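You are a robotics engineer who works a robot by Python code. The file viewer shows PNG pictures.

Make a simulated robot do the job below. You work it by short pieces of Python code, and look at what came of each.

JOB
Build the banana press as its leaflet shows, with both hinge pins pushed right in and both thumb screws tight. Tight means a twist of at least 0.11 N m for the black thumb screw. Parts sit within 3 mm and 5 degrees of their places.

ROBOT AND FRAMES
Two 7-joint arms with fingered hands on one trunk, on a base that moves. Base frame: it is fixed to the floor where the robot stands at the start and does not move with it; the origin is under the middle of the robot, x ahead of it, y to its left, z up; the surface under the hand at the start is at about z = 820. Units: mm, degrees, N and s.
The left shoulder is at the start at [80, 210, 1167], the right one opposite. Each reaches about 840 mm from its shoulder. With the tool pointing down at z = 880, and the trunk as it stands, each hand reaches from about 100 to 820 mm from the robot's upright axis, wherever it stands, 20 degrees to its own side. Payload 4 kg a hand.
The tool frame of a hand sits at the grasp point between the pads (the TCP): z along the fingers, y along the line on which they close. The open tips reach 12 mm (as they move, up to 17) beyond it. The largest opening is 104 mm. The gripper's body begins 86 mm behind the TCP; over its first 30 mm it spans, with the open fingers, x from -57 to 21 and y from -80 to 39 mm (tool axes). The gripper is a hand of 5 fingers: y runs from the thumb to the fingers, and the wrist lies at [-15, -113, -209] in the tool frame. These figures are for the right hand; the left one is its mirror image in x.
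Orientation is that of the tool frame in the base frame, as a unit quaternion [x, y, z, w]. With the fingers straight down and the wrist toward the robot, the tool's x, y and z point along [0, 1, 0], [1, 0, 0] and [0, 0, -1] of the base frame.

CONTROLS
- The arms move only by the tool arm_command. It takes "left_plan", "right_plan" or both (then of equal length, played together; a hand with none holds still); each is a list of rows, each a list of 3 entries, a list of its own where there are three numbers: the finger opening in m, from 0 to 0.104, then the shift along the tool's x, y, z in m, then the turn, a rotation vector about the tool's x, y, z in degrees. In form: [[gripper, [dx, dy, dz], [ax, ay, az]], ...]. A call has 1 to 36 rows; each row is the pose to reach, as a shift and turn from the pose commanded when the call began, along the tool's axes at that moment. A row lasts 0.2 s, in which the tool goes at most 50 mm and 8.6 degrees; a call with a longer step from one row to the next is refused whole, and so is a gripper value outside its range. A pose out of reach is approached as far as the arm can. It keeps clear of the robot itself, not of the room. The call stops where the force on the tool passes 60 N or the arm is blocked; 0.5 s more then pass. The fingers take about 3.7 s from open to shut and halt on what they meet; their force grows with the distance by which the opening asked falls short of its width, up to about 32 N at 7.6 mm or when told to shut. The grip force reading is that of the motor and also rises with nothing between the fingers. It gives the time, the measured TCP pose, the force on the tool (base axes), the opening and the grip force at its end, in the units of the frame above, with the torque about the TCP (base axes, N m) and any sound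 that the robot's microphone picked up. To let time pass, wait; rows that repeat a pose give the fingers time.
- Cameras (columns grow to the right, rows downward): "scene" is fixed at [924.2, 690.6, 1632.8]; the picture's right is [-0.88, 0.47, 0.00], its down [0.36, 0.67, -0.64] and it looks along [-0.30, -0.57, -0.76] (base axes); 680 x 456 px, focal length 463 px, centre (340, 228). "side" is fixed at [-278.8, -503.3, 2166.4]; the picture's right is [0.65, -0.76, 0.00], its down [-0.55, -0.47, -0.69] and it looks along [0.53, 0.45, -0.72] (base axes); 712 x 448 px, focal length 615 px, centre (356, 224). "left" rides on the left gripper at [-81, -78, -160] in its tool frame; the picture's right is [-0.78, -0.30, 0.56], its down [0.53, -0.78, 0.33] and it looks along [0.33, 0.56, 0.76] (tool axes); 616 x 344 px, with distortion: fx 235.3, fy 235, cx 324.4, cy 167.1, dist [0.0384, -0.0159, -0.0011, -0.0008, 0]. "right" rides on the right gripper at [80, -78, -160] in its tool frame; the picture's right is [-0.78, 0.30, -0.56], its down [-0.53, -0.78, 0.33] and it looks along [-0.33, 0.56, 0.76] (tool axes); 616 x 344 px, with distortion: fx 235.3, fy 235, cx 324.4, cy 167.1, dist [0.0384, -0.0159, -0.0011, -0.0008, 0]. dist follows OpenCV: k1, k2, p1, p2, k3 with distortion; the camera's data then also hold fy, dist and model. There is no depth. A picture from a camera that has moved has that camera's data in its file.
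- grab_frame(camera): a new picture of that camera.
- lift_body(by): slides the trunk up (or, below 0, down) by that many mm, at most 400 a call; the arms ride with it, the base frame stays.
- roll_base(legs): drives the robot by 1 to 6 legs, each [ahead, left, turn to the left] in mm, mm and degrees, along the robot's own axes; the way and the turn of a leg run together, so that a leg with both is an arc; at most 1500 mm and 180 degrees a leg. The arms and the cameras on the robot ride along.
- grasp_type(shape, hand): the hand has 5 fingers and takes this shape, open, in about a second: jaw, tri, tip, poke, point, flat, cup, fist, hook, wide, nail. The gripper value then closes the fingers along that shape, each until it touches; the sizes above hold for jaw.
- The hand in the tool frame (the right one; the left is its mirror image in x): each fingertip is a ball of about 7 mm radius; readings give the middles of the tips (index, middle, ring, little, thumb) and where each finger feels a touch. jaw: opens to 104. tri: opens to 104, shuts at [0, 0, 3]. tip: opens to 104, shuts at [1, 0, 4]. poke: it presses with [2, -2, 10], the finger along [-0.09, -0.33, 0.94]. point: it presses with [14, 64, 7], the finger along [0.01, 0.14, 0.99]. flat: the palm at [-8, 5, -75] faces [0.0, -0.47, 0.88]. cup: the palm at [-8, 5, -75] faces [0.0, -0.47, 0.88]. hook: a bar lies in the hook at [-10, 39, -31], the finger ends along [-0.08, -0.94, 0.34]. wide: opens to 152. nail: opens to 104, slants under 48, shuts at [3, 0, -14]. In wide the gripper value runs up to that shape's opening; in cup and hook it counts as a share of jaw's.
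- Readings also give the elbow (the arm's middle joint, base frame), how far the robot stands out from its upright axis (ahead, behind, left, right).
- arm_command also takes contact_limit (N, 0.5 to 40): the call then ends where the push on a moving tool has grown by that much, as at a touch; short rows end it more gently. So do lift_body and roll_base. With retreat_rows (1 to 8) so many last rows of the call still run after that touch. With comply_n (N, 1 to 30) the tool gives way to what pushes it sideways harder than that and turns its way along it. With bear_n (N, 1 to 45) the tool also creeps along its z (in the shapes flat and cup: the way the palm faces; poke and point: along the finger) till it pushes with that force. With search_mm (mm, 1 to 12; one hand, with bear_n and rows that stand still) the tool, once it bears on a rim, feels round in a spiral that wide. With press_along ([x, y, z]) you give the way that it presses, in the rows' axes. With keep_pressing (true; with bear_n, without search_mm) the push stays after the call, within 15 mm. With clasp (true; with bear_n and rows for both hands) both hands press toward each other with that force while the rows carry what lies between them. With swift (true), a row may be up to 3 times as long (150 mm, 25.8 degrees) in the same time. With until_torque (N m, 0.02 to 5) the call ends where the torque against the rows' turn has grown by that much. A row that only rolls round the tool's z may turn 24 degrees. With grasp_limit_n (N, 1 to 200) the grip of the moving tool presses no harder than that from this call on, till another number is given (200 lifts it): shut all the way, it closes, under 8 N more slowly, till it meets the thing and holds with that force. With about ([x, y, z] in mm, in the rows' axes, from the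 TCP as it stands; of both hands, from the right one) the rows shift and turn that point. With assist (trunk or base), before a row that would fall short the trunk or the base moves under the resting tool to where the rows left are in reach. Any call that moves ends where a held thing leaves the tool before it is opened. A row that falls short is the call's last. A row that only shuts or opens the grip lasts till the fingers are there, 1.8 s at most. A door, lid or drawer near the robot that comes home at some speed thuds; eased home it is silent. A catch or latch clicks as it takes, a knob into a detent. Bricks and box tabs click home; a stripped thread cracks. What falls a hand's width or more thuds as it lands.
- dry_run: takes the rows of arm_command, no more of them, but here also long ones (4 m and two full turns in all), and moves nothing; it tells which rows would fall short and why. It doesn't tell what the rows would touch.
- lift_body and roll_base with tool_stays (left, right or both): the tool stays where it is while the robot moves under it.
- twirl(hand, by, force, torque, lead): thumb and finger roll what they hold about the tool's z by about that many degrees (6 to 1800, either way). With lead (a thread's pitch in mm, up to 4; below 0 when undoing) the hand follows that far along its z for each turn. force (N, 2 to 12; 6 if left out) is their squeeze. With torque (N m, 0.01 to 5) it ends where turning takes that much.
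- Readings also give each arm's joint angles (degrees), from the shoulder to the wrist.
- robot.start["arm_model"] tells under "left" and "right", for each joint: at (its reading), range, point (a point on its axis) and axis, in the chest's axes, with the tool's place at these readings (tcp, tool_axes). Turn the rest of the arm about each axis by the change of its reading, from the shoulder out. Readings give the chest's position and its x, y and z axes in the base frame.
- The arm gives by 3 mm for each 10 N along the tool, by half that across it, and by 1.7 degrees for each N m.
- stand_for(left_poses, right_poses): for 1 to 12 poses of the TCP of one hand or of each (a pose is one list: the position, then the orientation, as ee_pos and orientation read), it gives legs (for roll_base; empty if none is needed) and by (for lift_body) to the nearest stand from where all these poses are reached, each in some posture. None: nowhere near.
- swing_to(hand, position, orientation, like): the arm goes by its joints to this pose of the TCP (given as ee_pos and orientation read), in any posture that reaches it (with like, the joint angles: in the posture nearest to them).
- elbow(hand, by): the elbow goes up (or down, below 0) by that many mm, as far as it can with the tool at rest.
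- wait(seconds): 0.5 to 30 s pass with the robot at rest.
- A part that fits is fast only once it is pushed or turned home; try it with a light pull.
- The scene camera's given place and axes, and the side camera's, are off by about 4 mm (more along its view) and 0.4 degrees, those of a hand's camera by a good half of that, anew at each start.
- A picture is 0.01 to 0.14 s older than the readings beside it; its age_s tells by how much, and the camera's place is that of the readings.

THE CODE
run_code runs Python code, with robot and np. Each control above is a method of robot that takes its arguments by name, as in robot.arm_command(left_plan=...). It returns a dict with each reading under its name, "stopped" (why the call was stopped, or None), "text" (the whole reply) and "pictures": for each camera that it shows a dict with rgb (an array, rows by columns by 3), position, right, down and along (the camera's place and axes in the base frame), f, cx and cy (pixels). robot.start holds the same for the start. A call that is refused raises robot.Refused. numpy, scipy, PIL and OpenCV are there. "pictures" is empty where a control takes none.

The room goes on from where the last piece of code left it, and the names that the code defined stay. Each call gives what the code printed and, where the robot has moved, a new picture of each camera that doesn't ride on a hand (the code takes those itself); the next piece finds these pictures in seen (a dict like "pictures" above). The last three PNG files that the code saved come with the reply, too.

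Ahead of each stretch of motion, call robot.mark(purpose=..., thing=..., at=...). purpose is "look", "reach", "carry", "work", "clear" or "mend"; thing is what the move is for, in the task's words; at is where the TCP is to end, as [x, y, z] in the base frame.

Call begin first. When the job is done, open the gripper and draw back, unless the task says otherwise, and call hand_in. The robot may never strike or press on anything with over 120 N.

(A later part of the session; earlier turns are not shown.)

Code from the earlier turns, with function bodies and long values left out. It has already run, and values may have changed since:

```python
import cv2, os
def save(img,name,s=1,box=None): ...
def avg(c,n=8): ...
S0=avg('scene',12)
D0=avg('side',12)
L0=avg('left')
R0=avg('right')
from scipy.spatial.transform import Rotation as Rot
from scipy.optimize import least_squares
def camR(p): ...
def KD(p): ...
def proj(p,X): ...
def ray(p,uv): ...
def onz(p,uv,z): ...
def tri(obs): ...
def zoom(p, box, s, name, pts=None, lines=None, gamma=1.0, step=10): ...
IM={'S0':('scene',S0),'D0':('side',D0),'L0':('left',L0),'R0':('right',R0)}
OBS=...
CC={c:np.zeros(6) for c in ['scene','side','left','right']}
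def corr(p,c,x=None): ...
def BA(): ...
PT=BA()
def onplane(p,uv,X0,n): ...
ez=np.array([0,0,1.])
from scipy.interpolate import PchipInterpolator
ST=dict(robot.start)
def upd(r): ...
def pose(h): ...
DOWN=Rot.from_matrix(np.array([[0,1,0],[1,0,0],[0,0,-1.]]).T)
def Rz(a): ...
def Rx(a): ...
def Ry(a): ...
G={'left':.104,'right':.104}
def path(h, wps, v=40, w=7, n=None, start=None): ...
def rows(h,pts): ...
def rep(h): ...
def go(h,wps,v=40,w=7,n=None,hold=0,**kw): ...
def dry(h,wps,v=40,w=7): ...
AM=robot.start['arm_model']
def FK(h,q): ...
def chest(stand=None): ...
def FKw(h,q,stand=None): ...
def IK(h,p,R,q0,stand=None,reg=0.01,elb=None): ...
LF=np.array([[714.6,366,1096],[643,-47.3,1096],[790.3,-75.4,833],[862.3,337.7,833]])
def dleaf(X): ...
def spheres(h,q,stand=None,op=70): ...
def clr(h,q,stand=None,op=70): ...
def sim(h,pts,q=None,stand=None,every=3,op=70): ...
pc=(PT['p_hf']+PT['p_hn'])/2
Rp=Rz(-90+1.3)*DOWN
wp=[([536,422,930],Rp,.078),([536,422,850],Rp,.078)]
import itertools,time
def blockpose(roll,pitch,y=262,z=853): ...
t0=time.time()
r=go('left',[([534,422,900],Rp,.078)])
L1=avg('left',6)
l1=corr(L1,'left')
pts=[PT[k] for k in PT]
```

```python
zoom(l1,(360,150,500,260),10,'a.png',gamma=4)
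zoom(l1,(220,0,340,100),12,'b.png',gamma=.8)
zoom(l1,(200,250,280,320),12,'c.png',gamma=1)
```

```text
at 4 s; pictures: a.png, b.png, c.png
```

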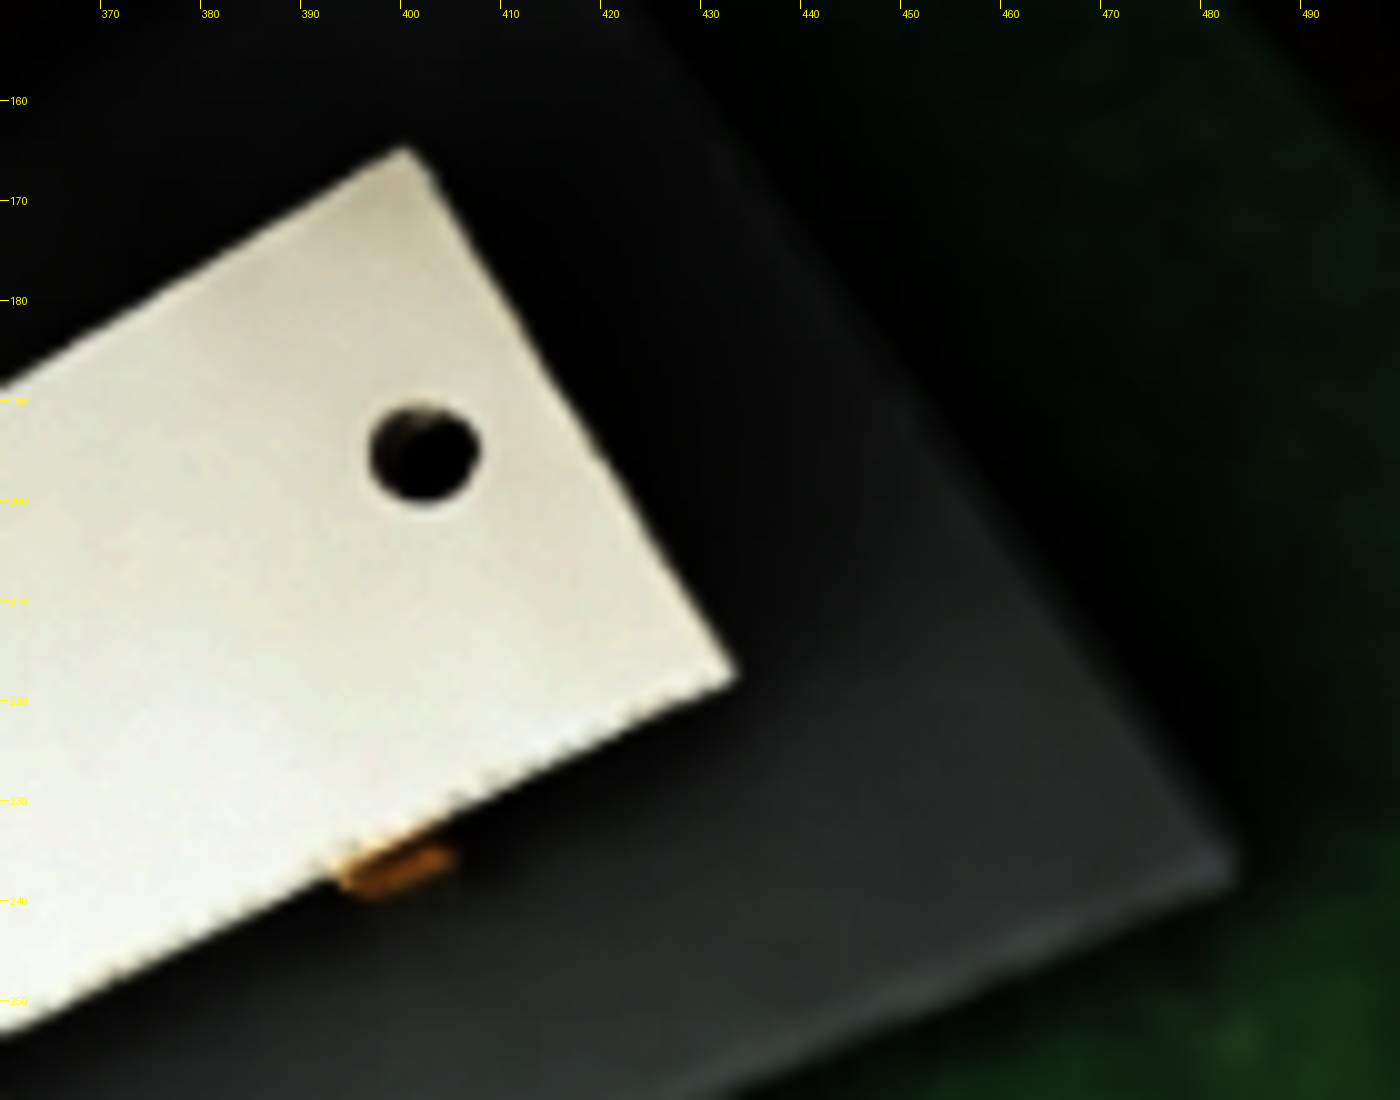

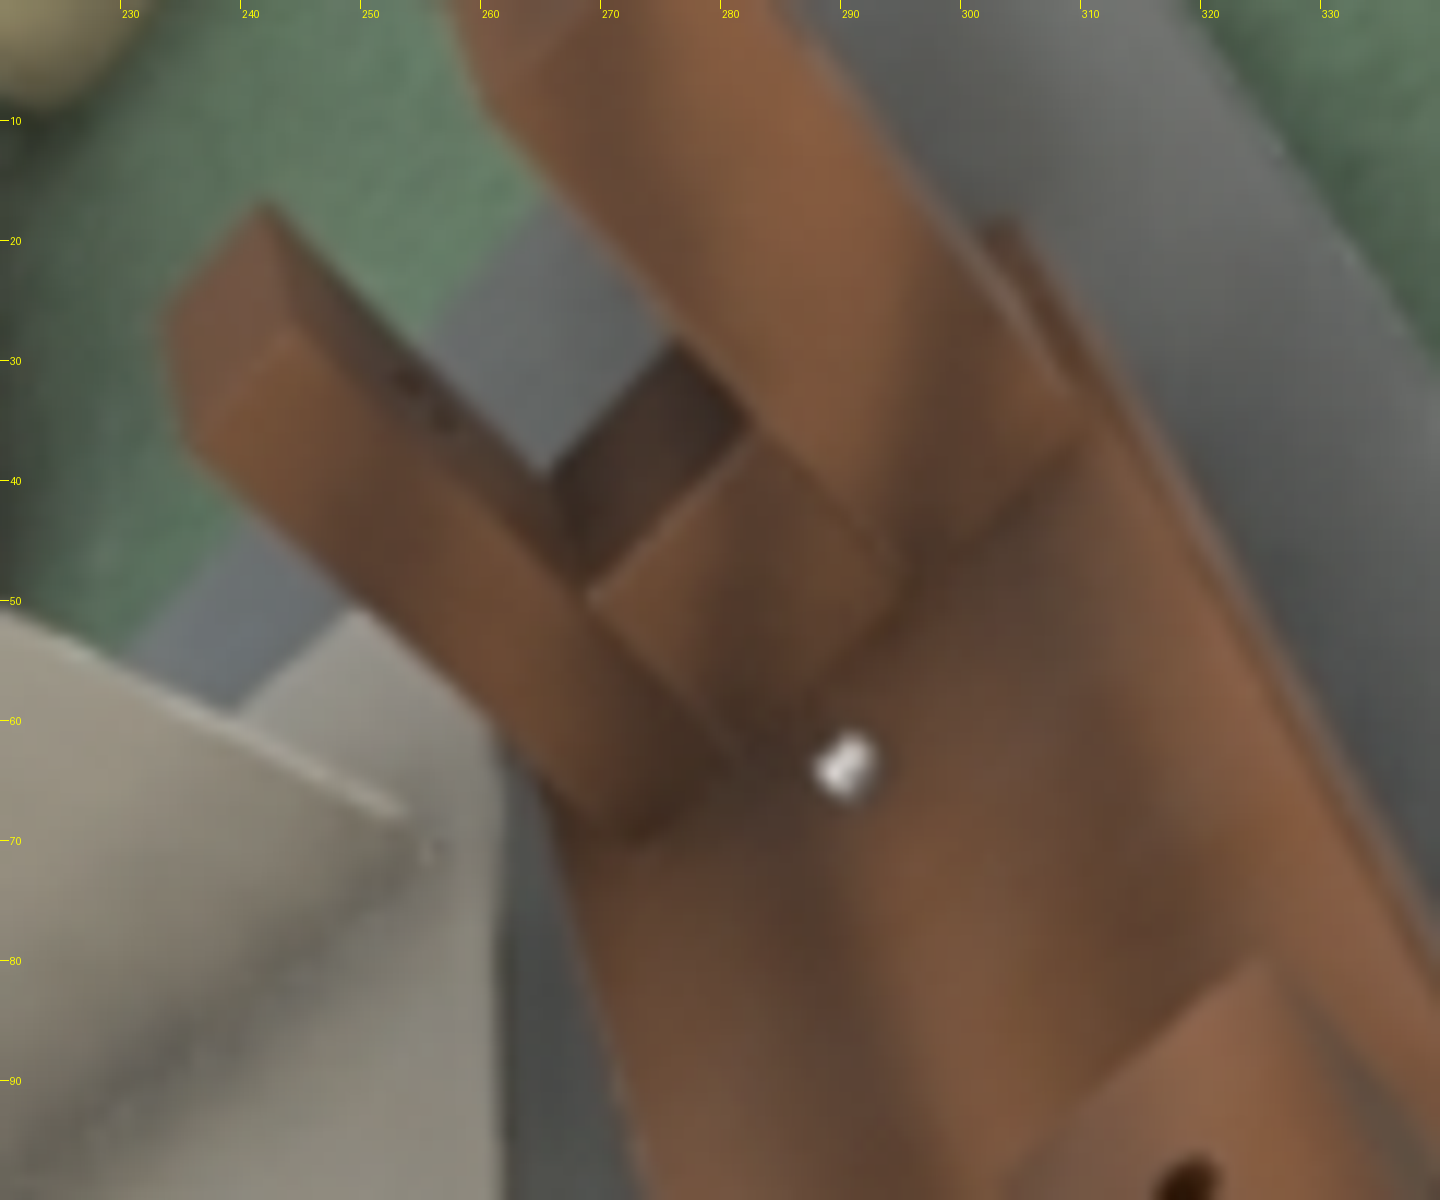

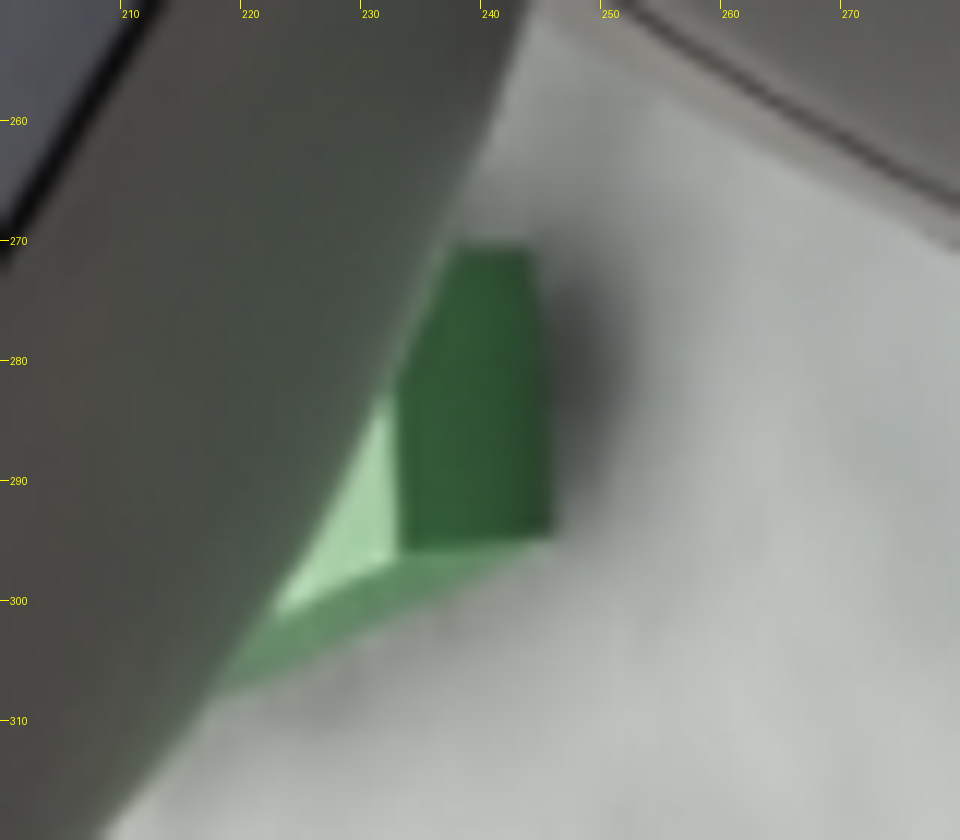

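```python
IM['L1']=('left',L1)
OBS['L1']=dict(p_nr=(400.7,163.9),p_nl=(434.0,217.2),p_hn=(402.4,195.3),m_nl=(483,236),Bf_nr=(242,16.5),Bf_fr=(233,26.3),Bf_fl=(235.4,37.3),Bf_nl=(244.4,27.3),Bn_fl=(260.6,9.2),b_nr=(303.6,17.5),dB=(289.7,63.2),
  g_nl=(233.2,296.2),An_nr=(324.8,79.6),An_nl=(336.3,101.5),An_fr=(303.3,97.8),An_fl=(312.3,119.8),An_h=(318.7,99.2),b_nl=(367.6,132.0),bb_nl=(376.3,141.2),gb_nl=(246,295),br_fl=(268.8,49.8))
OBS['S0'].update(bb_nl=(455.6,289.5),gb_nl=(190+1300/7,285+668/7),br_fl=(374.5,215.2))
OBS['D0'].update(gb_nl=(325+92/11,140+677/11))
OBS['L0'].update(br_fl=(508.3,154.3)); OBS['R0'].update(br_fl=(96.3,146.8))
from scipy.sparse import lil_matrix
PI={}
def BA(show=True):
    names=sorted({n for o in OBS.values() for n in o}); names=[n for n in names if sum(n in o for o in OBS.values())>1]
    X0=np.array([tri([(IM[k][1],o[n]) for k,o in OBS.items() if n in o])[0] for n in names])
    cs=list(CC);ks=list(OBS);off=24+6*len(ks)
    def f(x,det=False):
        r=[];X=x[off:].reshape(-1,3)
        for i,c in enumerate(cs):
            s=np.array([3,3,5,.3,.3,.3])*(1 if i<2 else .55); r+=list(x[6*i:6*i+6]/s)
        for j,(k,o) in enumerate(OBS.items()):
            c,p=IM[k];i=cs.index(c);e=x[24+6*j:30+6*j];r+=list(e/np.array([.3,.3,.3,.07,.07,.07]))
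            q=corr(p,c,x[6*i:6*i+6]+e)
            ns=[n for n in o if n in names]
            d=proj(q,X[[names.index(n) for n in ns]])-np.array([o[n] for n in ns])
            if det: print(k,e,'rms %.2f'%np.sqrt((d**2).mean()),[(n,np.round(a,1).tolist()) for n,a in zip(ns,d) if np.abs(a).max()>1])
            r+=list((d/np.array([.2 if '_h' in n else .4 for n in ns])[:,None]).ravel())
        return np.array(r)
    s=least_squares(f,np.r_[np.zeros(off),X0.ravel()],loss='soft_l1',max_nfev=40)
    for i,c in enumerate(cs): CC[c]=s.x[6*i:6*i+6]
    print(CC); f(s.x,True)
    return dict(zip(names,s.x[off:].reshape(-1,3)))
PT=BA()
for n,X in PT.items(): print(n,X)
s0=corr(S0,'scene');d0=corr(D0,'side');l0=corr(L0,'left');r0=corr(R0,'right');l1=corr(L1,'left')
```

```text
{'scene': array([-3.7 , -2.35, -4.04,  0.1 ,  0.03, -0.11]), 'side': array([ 0.62,  0.81,  2.07,  0.08, -0.1 ,  0.03]), 'left': array([-0.92,  1.85,  0.19, -0.15, -0.04,  0.  ]), 'right': array([ 0.14,  0.1 ,  1.37, -0.11,  0.01,  0.21])}
L0 [-0.02  0.05 -0.   -0.01 -0.01 -0.02] rms 0.24 []
R0 [ 0.    0.    0.01 -0.02  0.    0.02] rms 0.19 []
S0 [-0.02 -0.02 -0.01  0.01  0.   -0.01] rms 0.25 [('lf_nl', [-1.2, -0.1])]
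D0 [ 0.01  0.01  0.01  0.   -0.01  0.  ] rms 0.31 [('w_nr', [-2.1, 0.2])]
L1 [-0.01 -0.01  0.   -0.01  0.    0.02] rms 0.14 []
Af_fl [569.75 341.7  911.96]
Af_fr [570.19 308.31 912.75]
Af_nl [550.45 340.92 912.1 ]
Af_nr [551.01 307.7  912.74]
An_fl [518.1  340.46 913.01]
An_fr [519.09 306.72 913.04]
An_h [504.04 323.67 913.62]
An_nl [489.63 340.1  912.75]
An_nr [490.37 306.39 913.07]
Bf_fl [573.65 141.78 937.35]
Bf_fr [574.1  108.37 937.7 ]
Bf_nl [554.37 141.2  937.01]
Bf_nr [554.91 108.23 937.15]
Bn_fl [522.27 141.47 937.56]
Bn_fr [523.31 107.15 937.75]
Bn_h [507.65 124.   937.8 ]
Bn_nl [493.29 140.47 937.96]
Bn_nr [493.84 106.41 936.5 ]
b_fr [587.79  86.25 864.63]
b_nl [485.43 351.37 864.09]
b_nr [490.54  84.95 864.86]
bb_nl [485.57 352.07 842.4 ]
br_fl [553.3  141.17 893.53]
dA [536.02 271.43 871.05]
dB [538.36 167.9  871.17]
g_nl [721.52 434.48 851.14]
g_nr [720.74 404.78 850.35]
gb_nl [721.59 434.48 832.48]
lf_nl [675.9  373.12 832.53]
lf_nr [602.22 -40.86 837.03]
lt_l [ 715.19  366.48 1095.93]
lt_r [ 643.31  -47.11 1096.55]
m_nl [450.95 474.55 830.48]
m_nr [ 461.54 -121.53  828.32]
p_fl [604.88 451.81 846.66]
p_fr [605.83 396.43 846.66]
p_hf [591.62 423.66 847.73]
p_hn [487.79 421.45 847.12]
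p_nl [473.83 450.08 846.46]
p_nr [474.95 392.97 847.27]
pin1 [527.1   43.08 939.23]
pin2 [528.02  -1.88 938.46]
r_fr [ 545.26 -111.44  870.  ]
r_nl [511.69  62.48 871.8 ]
sc1 [528.17 -47.13 888.29]
sc2 [528.91 -91.98 888.21]
t_fl [945.   361.94 865.02]
t_nl [915.57 362.79 863.44]
w_fl [955.7  318.83 863.74]
w_fr [948.26 167.17 862.58]
w_nl [901.22 321.35 862.52]
w_nr [893.88 171.11 865.64]
at 4 s; pictures: none, as the robot has not moved
```

```python
r=go('left',[([535.5,422.6,848],Rp,.072)],v=20,hold=1)
print(ST['left_fingertips'])
def grip(h,g,n=1,**kw):
    r=upd(robot.arm_command(**{h+'_plan':[[g,[0,0,0],[0,0,0]]]*n},**kw));G[h]=g;rep(h)
    print(ST[h+'_fingertips'],[l for l in r['text'].split('\n') if 'touch' in l or 'sound' in l or 'hear' in l]);return r
r=grip('left',0.0,2,grasp_limit_n=12)
print(r['text'])
L2=avg('left',6); l2=corr(L2,'left')
zoom(l2,(220,40,520,280),5,'a.png',pts=list(PT.values()),gamma=1.3)
```

```text
left t 5.7 p [534.3 419.  848.6] y [0.016, -1.0, 0.0] z [0.0, 0.0, -1.0] F [0.1, 0.6, -0.2] T [0.01, -0.01, -0.01] open 73.1 gf 0.0 stop None
[[-6.1, 42.8, 4.2], [11.1, 42.5, 4.8], [26.8, 43.9, 0.6], [42.2, 42.5, -11.9], [0.5, -44.3, 3.6]]
left t 7.6 p [534.4 419.  848.6] y [0.016, -1.0, 0.002] z [0.002, -0.002, -1.0] F [-0.7, -0.4, 0.4] T [0.0, -0.02, 0.02] open 49.6 gf 12.0 stop None
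[[-5.2, 31.4, 4.1], [11.1, 31.2, 4.0], [27.0, 31.3, -0.3], [43.1, 43.2, -12.2], [-0.7, -34.9, 3.4]] ['left_touch: [[-6.0, 26.2, 4.2], [11.5, 26.0, 4.1], [26.9, 25.2, 0.9], -, [0.0, -30.2, 3.1]]']
time: 7.6
left_ee_pos: [534.4, 419.0, 848.6]
left_orientation: [1.0, 0.008, 0.001, 0.001]
left_wrist_force: [-0.7, -0.4, 0.4]
left_mean force: [-0.16, 0.06, 0.09]
left_torque: [0.0, -0.02, 0.02]
left_opening: 49.6
left_grasp_force: 12.0
left_shape: jaw
left_fingertips: [[-5.2, 31.4, 4.1], [11.1, 31.2, 4.0], [27.0, 31.3, -0.3], [43.1, 43.2, -12.2], [-0.7, -34.9, 3.4]]
left_touch: [[-6.0, 26.2, 4.2], [11.5, 26.0, 4.1], [26.9, 25.2, 0.9], -, [0.0, -30.2, 3.1]]
left_joint angles: [42.5, 68.2, -35.0, 26.7, 66.3, -106.0, -111.6]
left_elbow: [273.5, 403.4, 1040.9]
right_ee_pos: [521.4, -82.6, 1143.2]
right_orientation: [0.707, 0.707, -0.001, 0.0]
right_wrist_force: [-0.7, 0.1, 0.3]
right_mean force: [0.01, 0.1, -0.07]
right_torque: [-0.02, 0.0, 0.0]
right_opening: 103.6
right_grasp_force: 0.1
right_shape: jaw
right_fingertips: [[6.3, 58.2, 2.9], [-11.5, 59.1, 4.3], [-27.3, 59.4, 0.3], [-43.0, 56.4, -18.6], [0.0, -58.4, 1.7]]
right_joint angles: [-41.8, 78.8, 28.6, 91.3, -49.5, -115.5, -16.6]
right_elbow: [287.5, -10.4, 1092.0]
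left joints allow a turn about the tool's z of: [20.0, -260.0]
trunk travel left (down, up): [-542.0, 298.0]
robot x, y, heading: [1.1, 1.2, -0.1]
stands out: [598.0, 270.0, 591.0, 299.0]
chest position: [3.7, 2.9, 1166.3]
chest axes: [[1.0, 0.0, -0.003], [0.0, 1.0, -0.0015], [0.003, 0.0015, 1.0]]
at 8 s; pictures: scene, side, a.png
```

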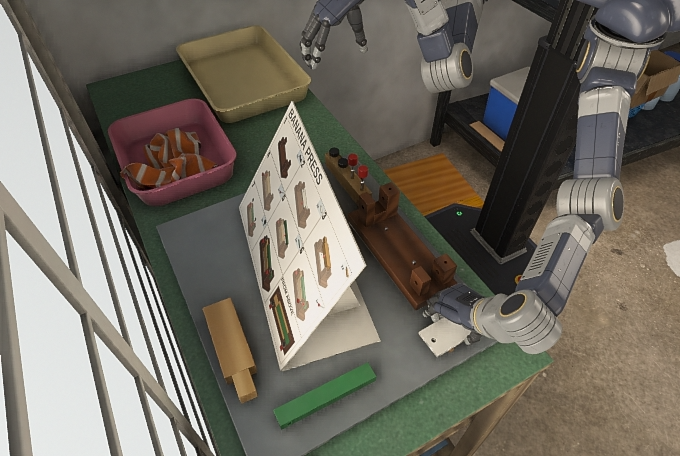

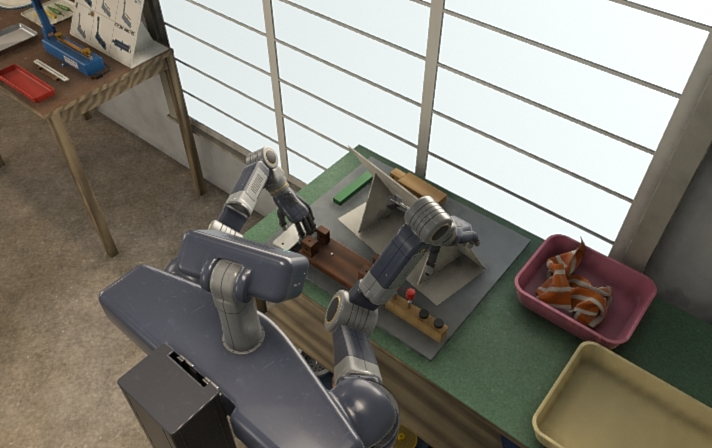

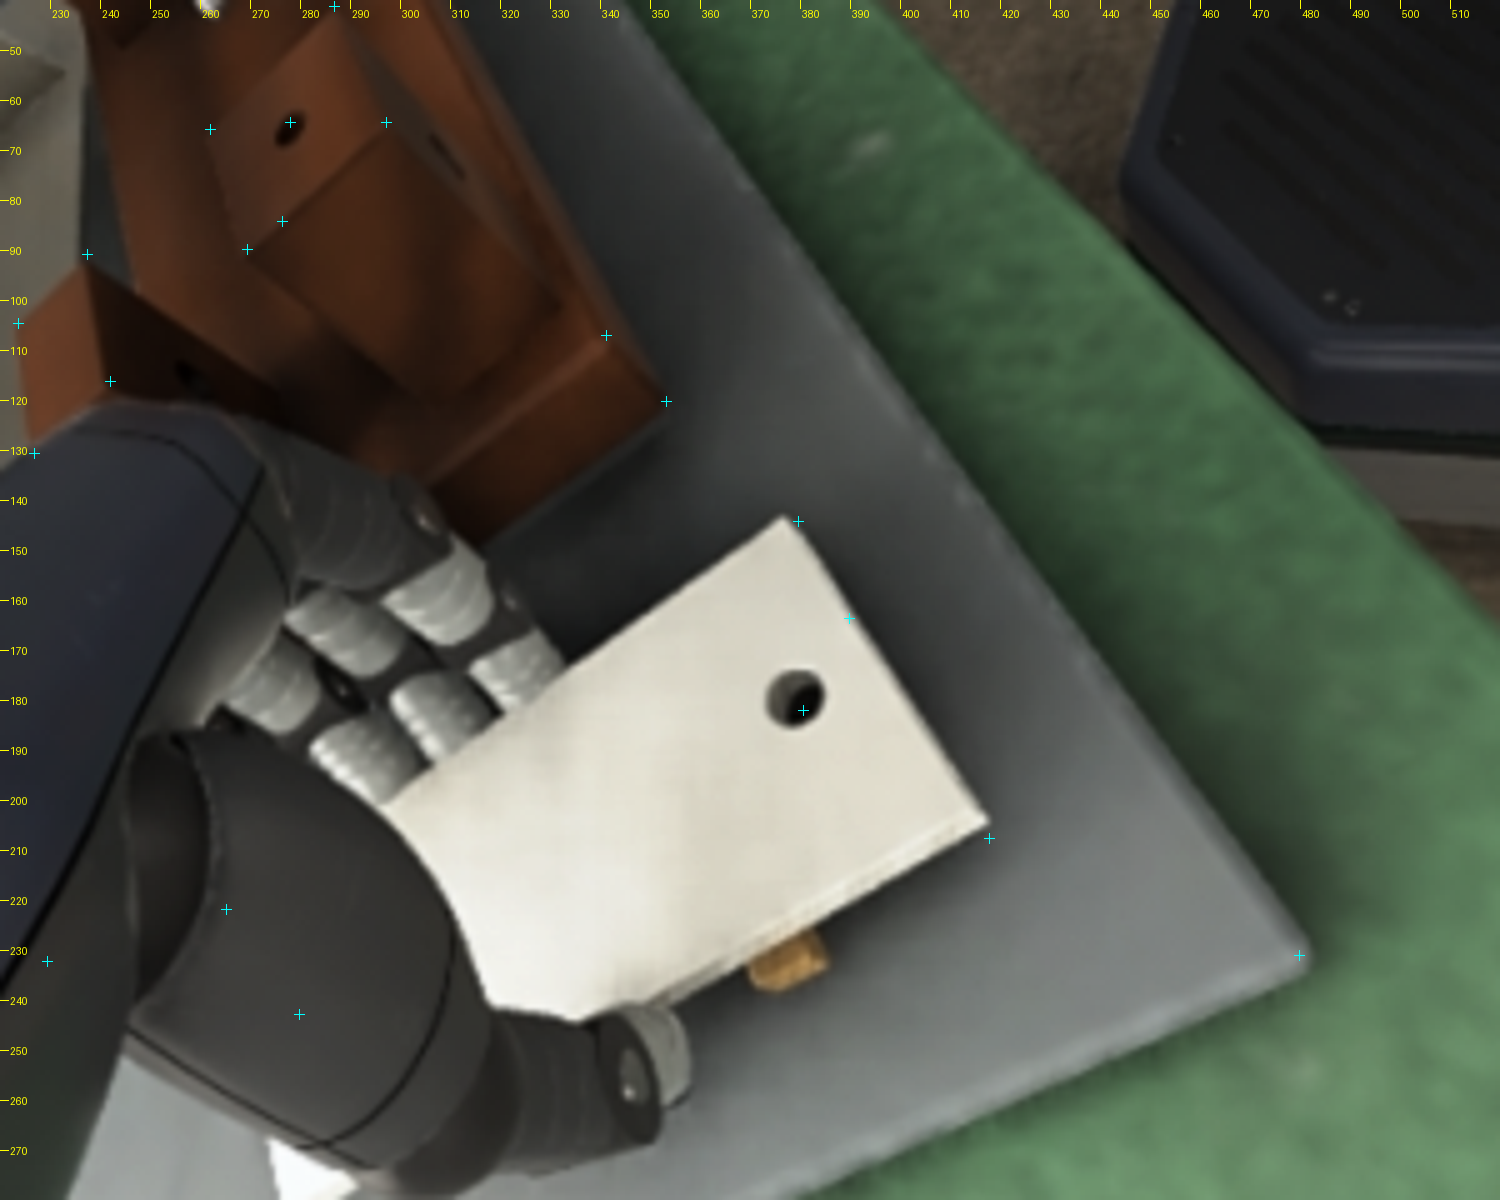

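```python
def totool(h,X,ps=None):
    p,R=ps or pose(h); return R.inv().apply(np.array(X)-p)
def fromtool(h,x,ps=None):
    p,R=ps or pose(h); return p+R.apply(x)
hn=totool('left',onz(l2,(379.1,179.6),847));c1=totool('left',onz(l2,(376.7,142.4),847));c2=totool('left',onz(l2,(417.6,203.6),847));e2=totool('left',onz(l2,(296.5,201.3),847))
print(hn,c1,c2,e2)
ax=(e2-c1)/np.linalg.norm(e2-c1); print('axis in tool',ax,np.degrees(np.arctan2(ax[1],ax[0])))
pct=hn+ax*51.8; print(pct)
CMD={'left':(np.array([533.8,421.3,846.2]),Rp*(Rot.from_quat([1,.013,.001,.001]).inv()*Rp)),'right':pose('right')}
def rows(h,pts):
    p0,R0_=CMD[h]
    return [[float(g),(R0_.inv().apply(p-p0)/1000).tolist(),np.degrees((R0_.inv()*R).as_rotvec()).tolist()] for p,R,g in pts]
def extra(r):
    for l in r['text'].split('\n'):
        k=l.split(':')[0]
        if k not in robot.start and 'joints allow' not in k and 'Stopped' not in k: print('   >',l)
def fin(h,r,pts,kw):
    G[h]=pts[-1][2]
    CMD[h]=pose(h) if (r['stopped'] or any(k in kw for k in('bear_n','comply_n'))) else (pts[-1][0],pts[-1][1])
    rep(h); print('   err',pose(h)[0]-pts[-1][0],np.degrees((pose(h)[1]*pts[-1][1].inv()).as_rotvec()),'q',ST[h+'_joint angles'])
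def go(h,wps,v=40,w=7,n=None,hold=0,**kw):
    pts=path(h,wps,v,w,n,start=CMD[h]); pts+= [pts[-1]]*hold
    r=upd(robot.arm_command(**{h+'_plan':rows(h,pts)},**kw)); fin(h,r,pts,kw); extra(r); return r
def go2(wl,wr,v=40,w=7,hold=0,**kw):
    n=max(len(path('left',wl,v,w,start=CMD['left'])),len(path('right',wr,v,w,start=CMD['right'])))
    a=path('left',wl,v,w,n,start=CMD['left']);b=path('right',wr,v,w,n,start=CMD['right']);a+=[a[-1]]*hold;b+=[b[-1]]*hold
    r=upd(robot.arm_command(left_plan=rows('left',a),right_plan=rows('right',b),**kw));fin('left',r,a,kw);fin('right',r,b,kw);extra(r);return r
def rel(h,d=(0,0,0),rv=(0,0,0),g=None,**kw):
    p,R=CMD[h]; return go(h,[(p+np.array(d,float),Rot.from_rotvec(np.radians(rv))*R,g)],**kw)
def dry(h,wps,v=40,w=7):
    r=robot.dry_run(**{h+'_plan':rows(h,path(h,wps,v,w,start=CMD[h]))}); print(r['text']); return r
dc=(PT['dA']+PT['dB'])/2
a_t=np.degrees(np.arctan2(ax[1],ax[0]))
Rq=Rz(1.15+a_t)*DOWN; print(Rq.apply(ax))
tgt=np.array([dc[0],dc[1],872.5])-Rq.apply(pct); print(tgt)
p0=CMD['left'][0]
wp=[(p0+[0,0,45],None,None),([535,385,945],Rz(-65)*DOWN,None),([tgt[0],tgt[1]+12,945],Rz(-8)*DOWN,None),(tgt+[0,0,45],Rq,None),(tgt+[0,0,14],Rq,None)]
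dry('left',wp)
robot.mark(purpose="carry",thing="white plate",at=tgt.tolist())
r=go('left',wp,v=30,hold=1)
L3=avg('left',6); l3=corr(L3,'left'); R3=avg('right',6); r3=corr(R3,'right')
pp=[fromtool('left',hn),fromtool('left',hn+ax*103.6)]
zoom(l3,(260,80,560,320),5,'a.png',pts=list(PT.values())+pp,gamma=.8)
zoom(r3,(0,60,170,225),7,'b.png',pts=list(PT.values())+pp,gamma=.8)
```

```text
[-46.39  -0.73   1.51] [-58.57  28.32   1.54] [-61.31 -29.8    1.42] [29.8  23.55  1.71]
axis in tool [ 1.   -0.05  0.  ] -3.0938987510415106
[ 5.33 -3.53  1.6 ]
[-0.02  1.   -0.  ]
[540.54 214.22 874.1 ]
every row is in reach
left fingertips at the last pose, as now bent (base frame): [[571.0, 206.0, 886.0], [572.0, 223.0, 886.0], [572.0, 239.0, 890.0], [585.0, 255.0, 902.0], [505.0, 214.0, 887.0]]
left t 11.8 p [539.8 213.7 890.3] y [1.0, -0.031, -0.001] z [-0.001, -0.001, -1.0] F [-0.2, 0.3, -0.1] T [0.0, 0.01, -0.01] open 49.7 gf 12.0 stop None
   err [-0.74 -0.52  2.2 ] [-0.08  0.08  0.16] q [36.0, 35.8, -43.2, 101.1, 18.9, -89.3, 14.1]
   > left_touch: [[-5.5, 26.1, 4.3], [11.7, 25.8, 3.6], [26.7, 26.5, 1.6], -, [-0.1, -29.9, 3.1]]
at 12 s; pictures: scene, side, a.png, b.png
```

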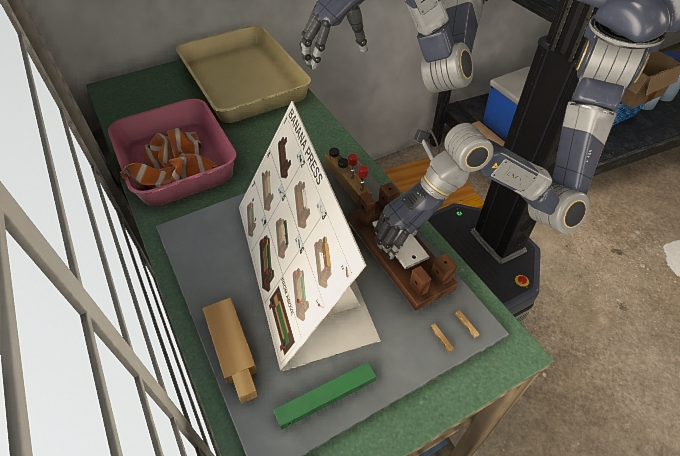

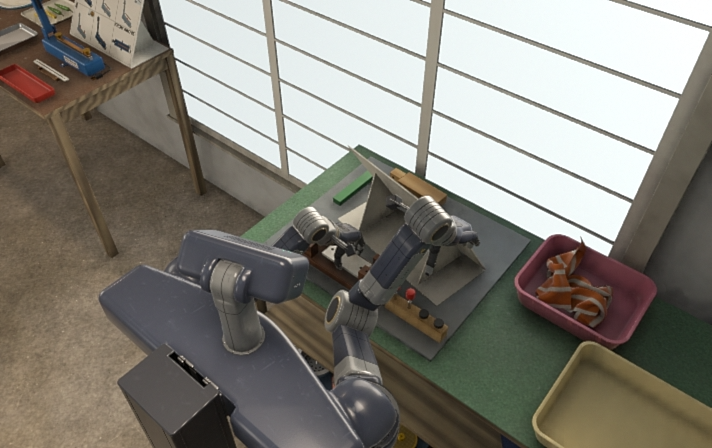

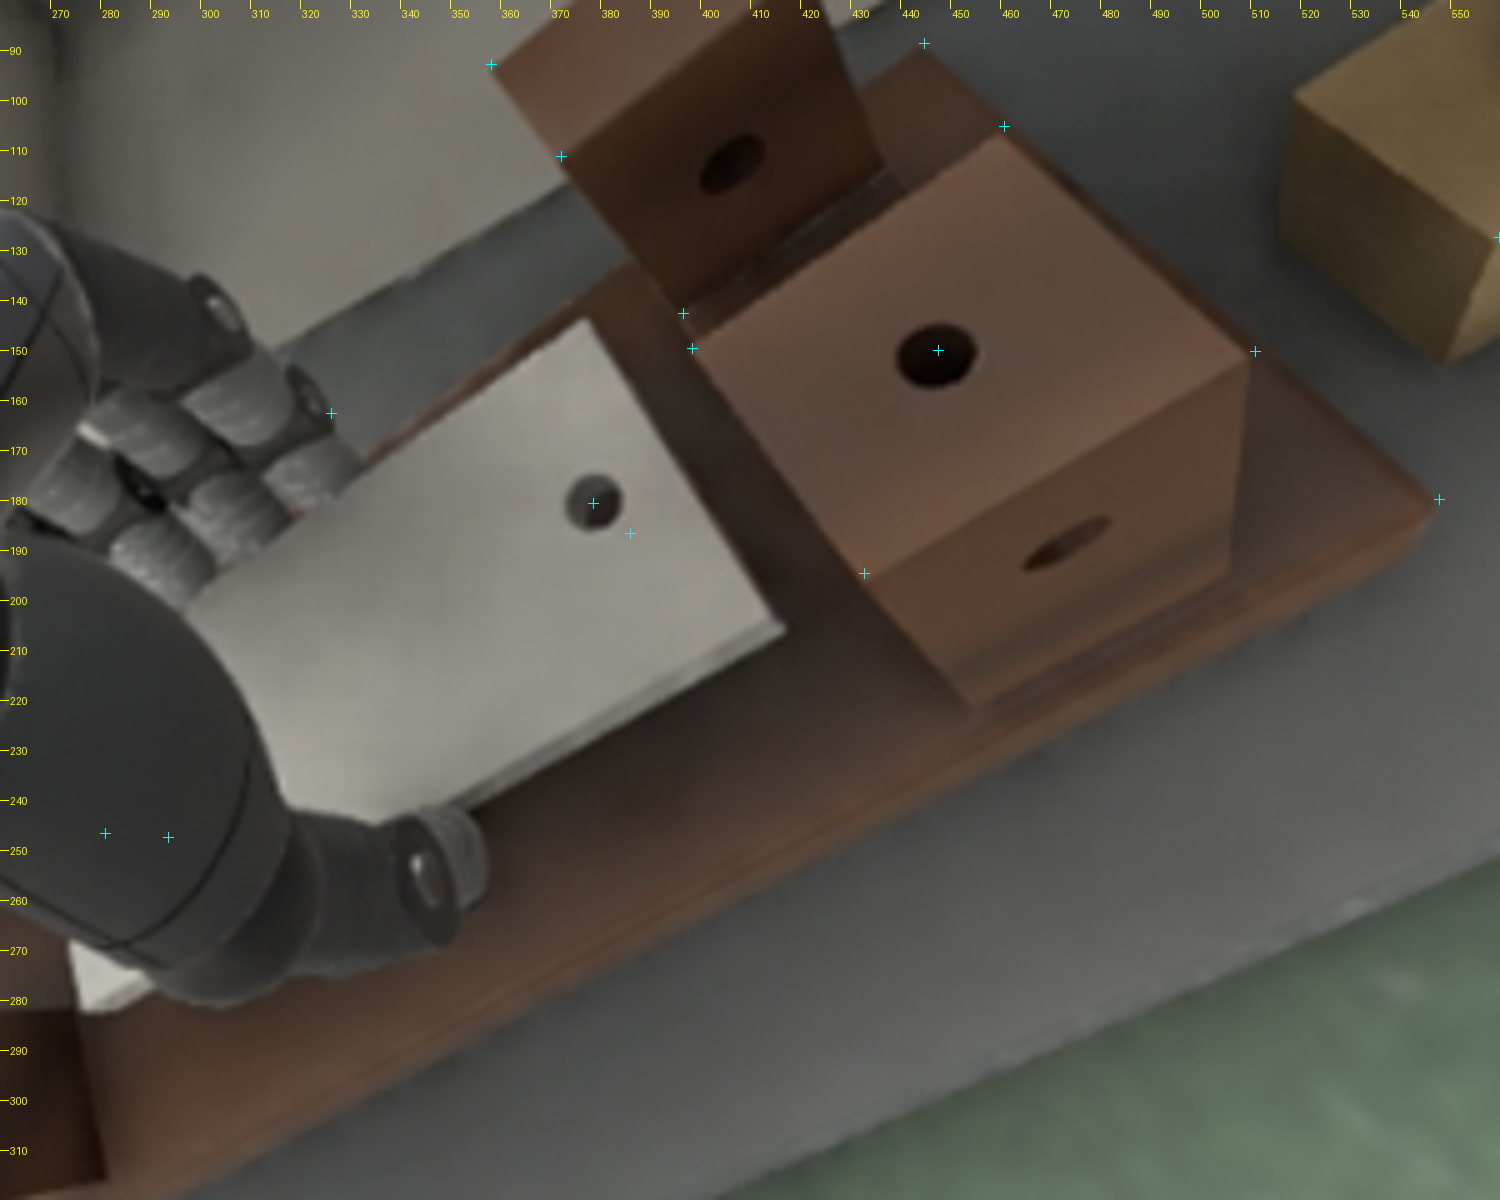

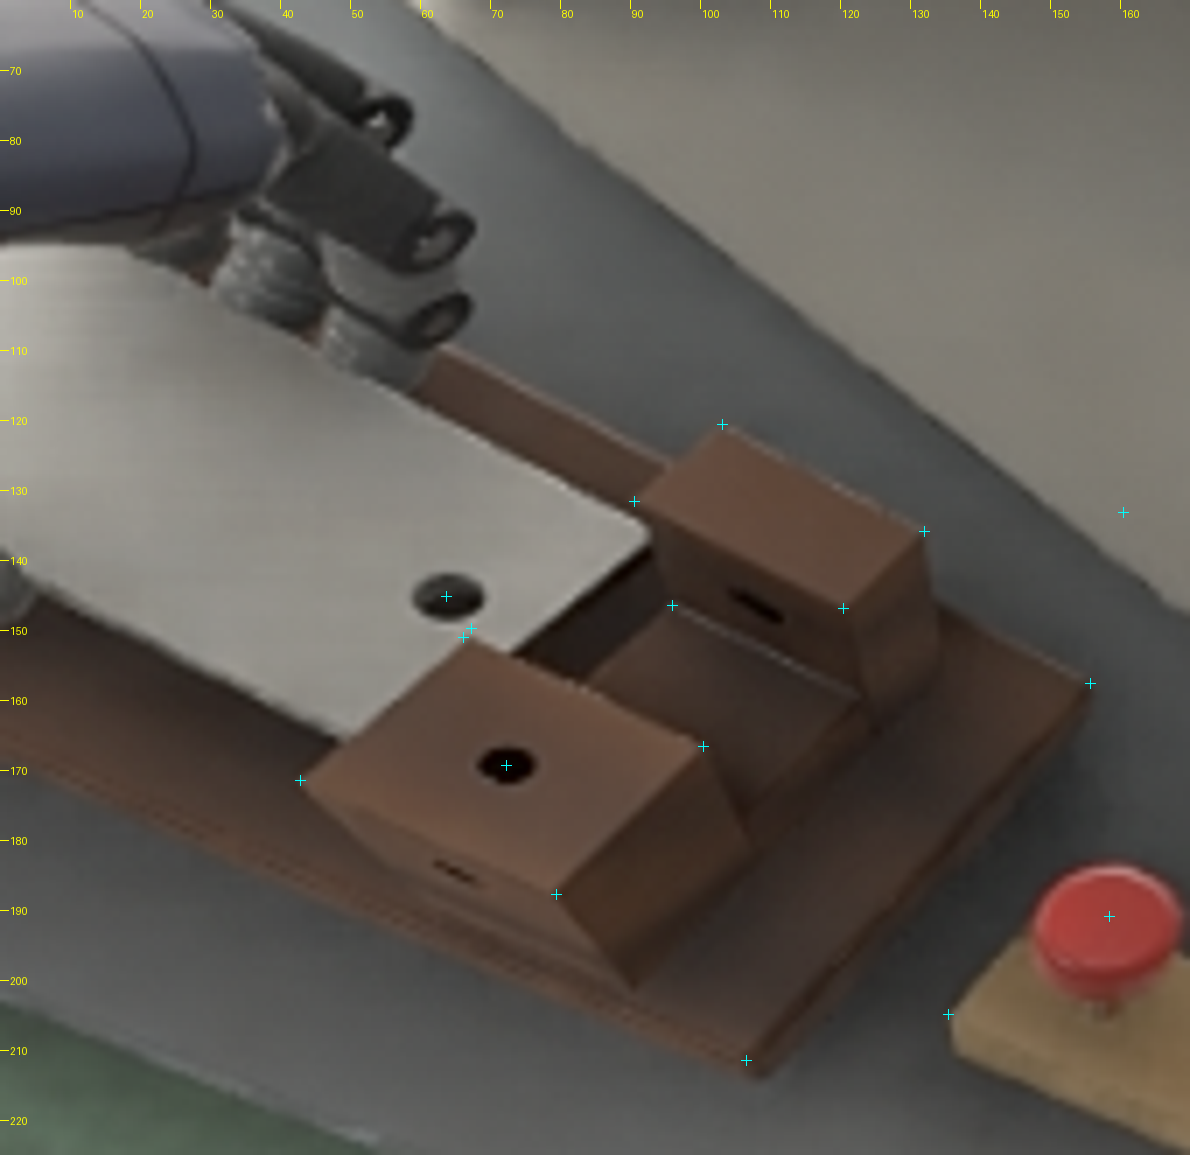

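```python
S3=avg('scene',8);D3=avg('side',8)
IM['L2']=('left',L2);IM['L3']=('left',L3)
f5=lambda x,y,b:(b[0]+x/5,b[1]+y/5)
b=(220,40);OBS['L2']=dict(An_h=f5(290,129,b),An_nl=f5(386,130,b),An_fl=f5(247,259,b),An_fr=f5(208,137,b),Af_nr=f5(86,261,b),b_nl=f5(606,343,b),bb_nl=f5(667,408,b),m_nl=f5(1303,958,b))
b=(260,80);OBS['L3']=dict(Bn_h=f5(936,355.5,b),Bn_fl=f5(692,353,b),Bn_fr=f5(998,132,b),Bn_nr=f5(1251,354,b),Bn_nl=f5(864,580,b),Bf_fl=f5(490,68,b),Bf_nl=f5(560,161,b),b_fr=f5(922,47,b),b_nr=f5(1436,503,b),Bn_hp=f5(1067,544,b),Bf_hp=f5(732,164,b))
OBS['L0'].update(Bf_hp=(523.8,137.6),Bn_hp=(573.4,181.0),An_hp=(400.6,265.6),Af_hp=(380.3,224.2));OBS['R0'].update(Bf_hp=(108.0,146.5),Bn_hp=(65.8,185.0))
OBS['D0'].update(An_hp=(306.4,248.9),Af_hp=(321.4,236.6));OBS['L2'].update(An_hp=f5(447,156,(220,40)));OBS['L1'].update(An_hp=(341.4,100.6),Bf_hp=(255.4,33.3))
PT=BA()
for n in ['dA','dB','An_h','Bn_h','An_hp','Af_hp','Bn_hp','Bf_hp','b_nl','b_nr','p_hn','pin1','pin2','sc1','sc2']: print(n,PT[n])
s3=corr(S3,'scene');d3=corr(D3,'side');l3=corr(L3,'left');r3=corr(R3,'right')
def boxlines(c,u,v,a,b):
    P=[c+u*a*i+v*b*j for i,j in[(1,1),(1,-1),(-1,-1),(-1,1)]];return [(P[i],P[(i+1)%4]) for i in range(4)]
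R=pose('left')[1];u=R.apply(ax);v=np.cross(u,ez)
ls=boxlines(fromtool('left',pct),u,v,65,28)
print(pp)
zoom(l3,(260,120,440,300),7,'a.png',pts=pp,lines=ls,gamma=.8)
zoom(s3,(370,205,460,295),12,'b.png',pts=pp+[PT['An_h']],lines=ls,gamma=.8)
zoom(d3,(300,225,380,290),12,'c.png',pts=pp+[PT['Bn_h']],lines=ls,gamma=.8)
```

```text
{'scene': array([-3.94, -2.54, -4.39,  0.13,  0.02, -0.08]), 'side': array([ 0.75,  1.11,  0.91,  0.07, -0.09,  0.03]), 'left': array([-0.68,  1.47,  0.08, -0.12, -0.02, -0.06]), 'right': array([ 0.2 ,  0.32,  1.4 , -0.14,  0.02,  0.22])}
L0 [-0.03  0.1   0.05  0.02 -0.   -0.01] rms 0.24 []
R0 [ 0.01  0.01  0.01 -0.02  0.    0.03] rms 0.20 []
S0 [-0.02 -0.02 -0.01  0.01  0.   -0.  ] rms 0.24 [('lf_nl', [-1.1, -0.1])]
D0 [ 0.01  0.01  0.    0.   -0.    0.  ] rms 0.31 [('w_nr', [-2.1, 0.2])]
L1 [0.06 0.22 0.02 0.04 0.   0.06] rms 0.26 [('An_hp', [0.6, 1.1])]
L2 [-0.08 -0.24 -0.05 -0.08  0.01 -0.04] rms 0.19 []
L3 [ 0.03 -0.05 -0.01 -0.02 -0.01 -0.02] rms 0.07 []
dA [535.98 271.53 870.84]
dB [538.35 167.97 870.79]
An_h [503.98 323.78 913.56]
Bn_h [507.58 123.99 937.55]
An_hp [489.39 323.88 892.56]
Af_hp [550.8  325.07 891.1 ]
Bn_hp [493.06 123.76 916.22]
Bf_hp [554.36 124.84 915.56]
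b_nl [485.47 351.59 863.8 ]
b_nr [490.55  84.93 864.36]
p_hn [487.69 421.67 846.97]
pin1 [527.08  43.02 938.9 ]
pin2 [528.02  -1.96 938.14]
sc1 [528.2  -47.23 887.91]
sc2 [528.96 -92.11 887.82]
[array([537.62, 167.35, 888.86]), array([535.25, 270.92, 888.53])]
at 12 s; pictures: a.png, b.png, c.png
```

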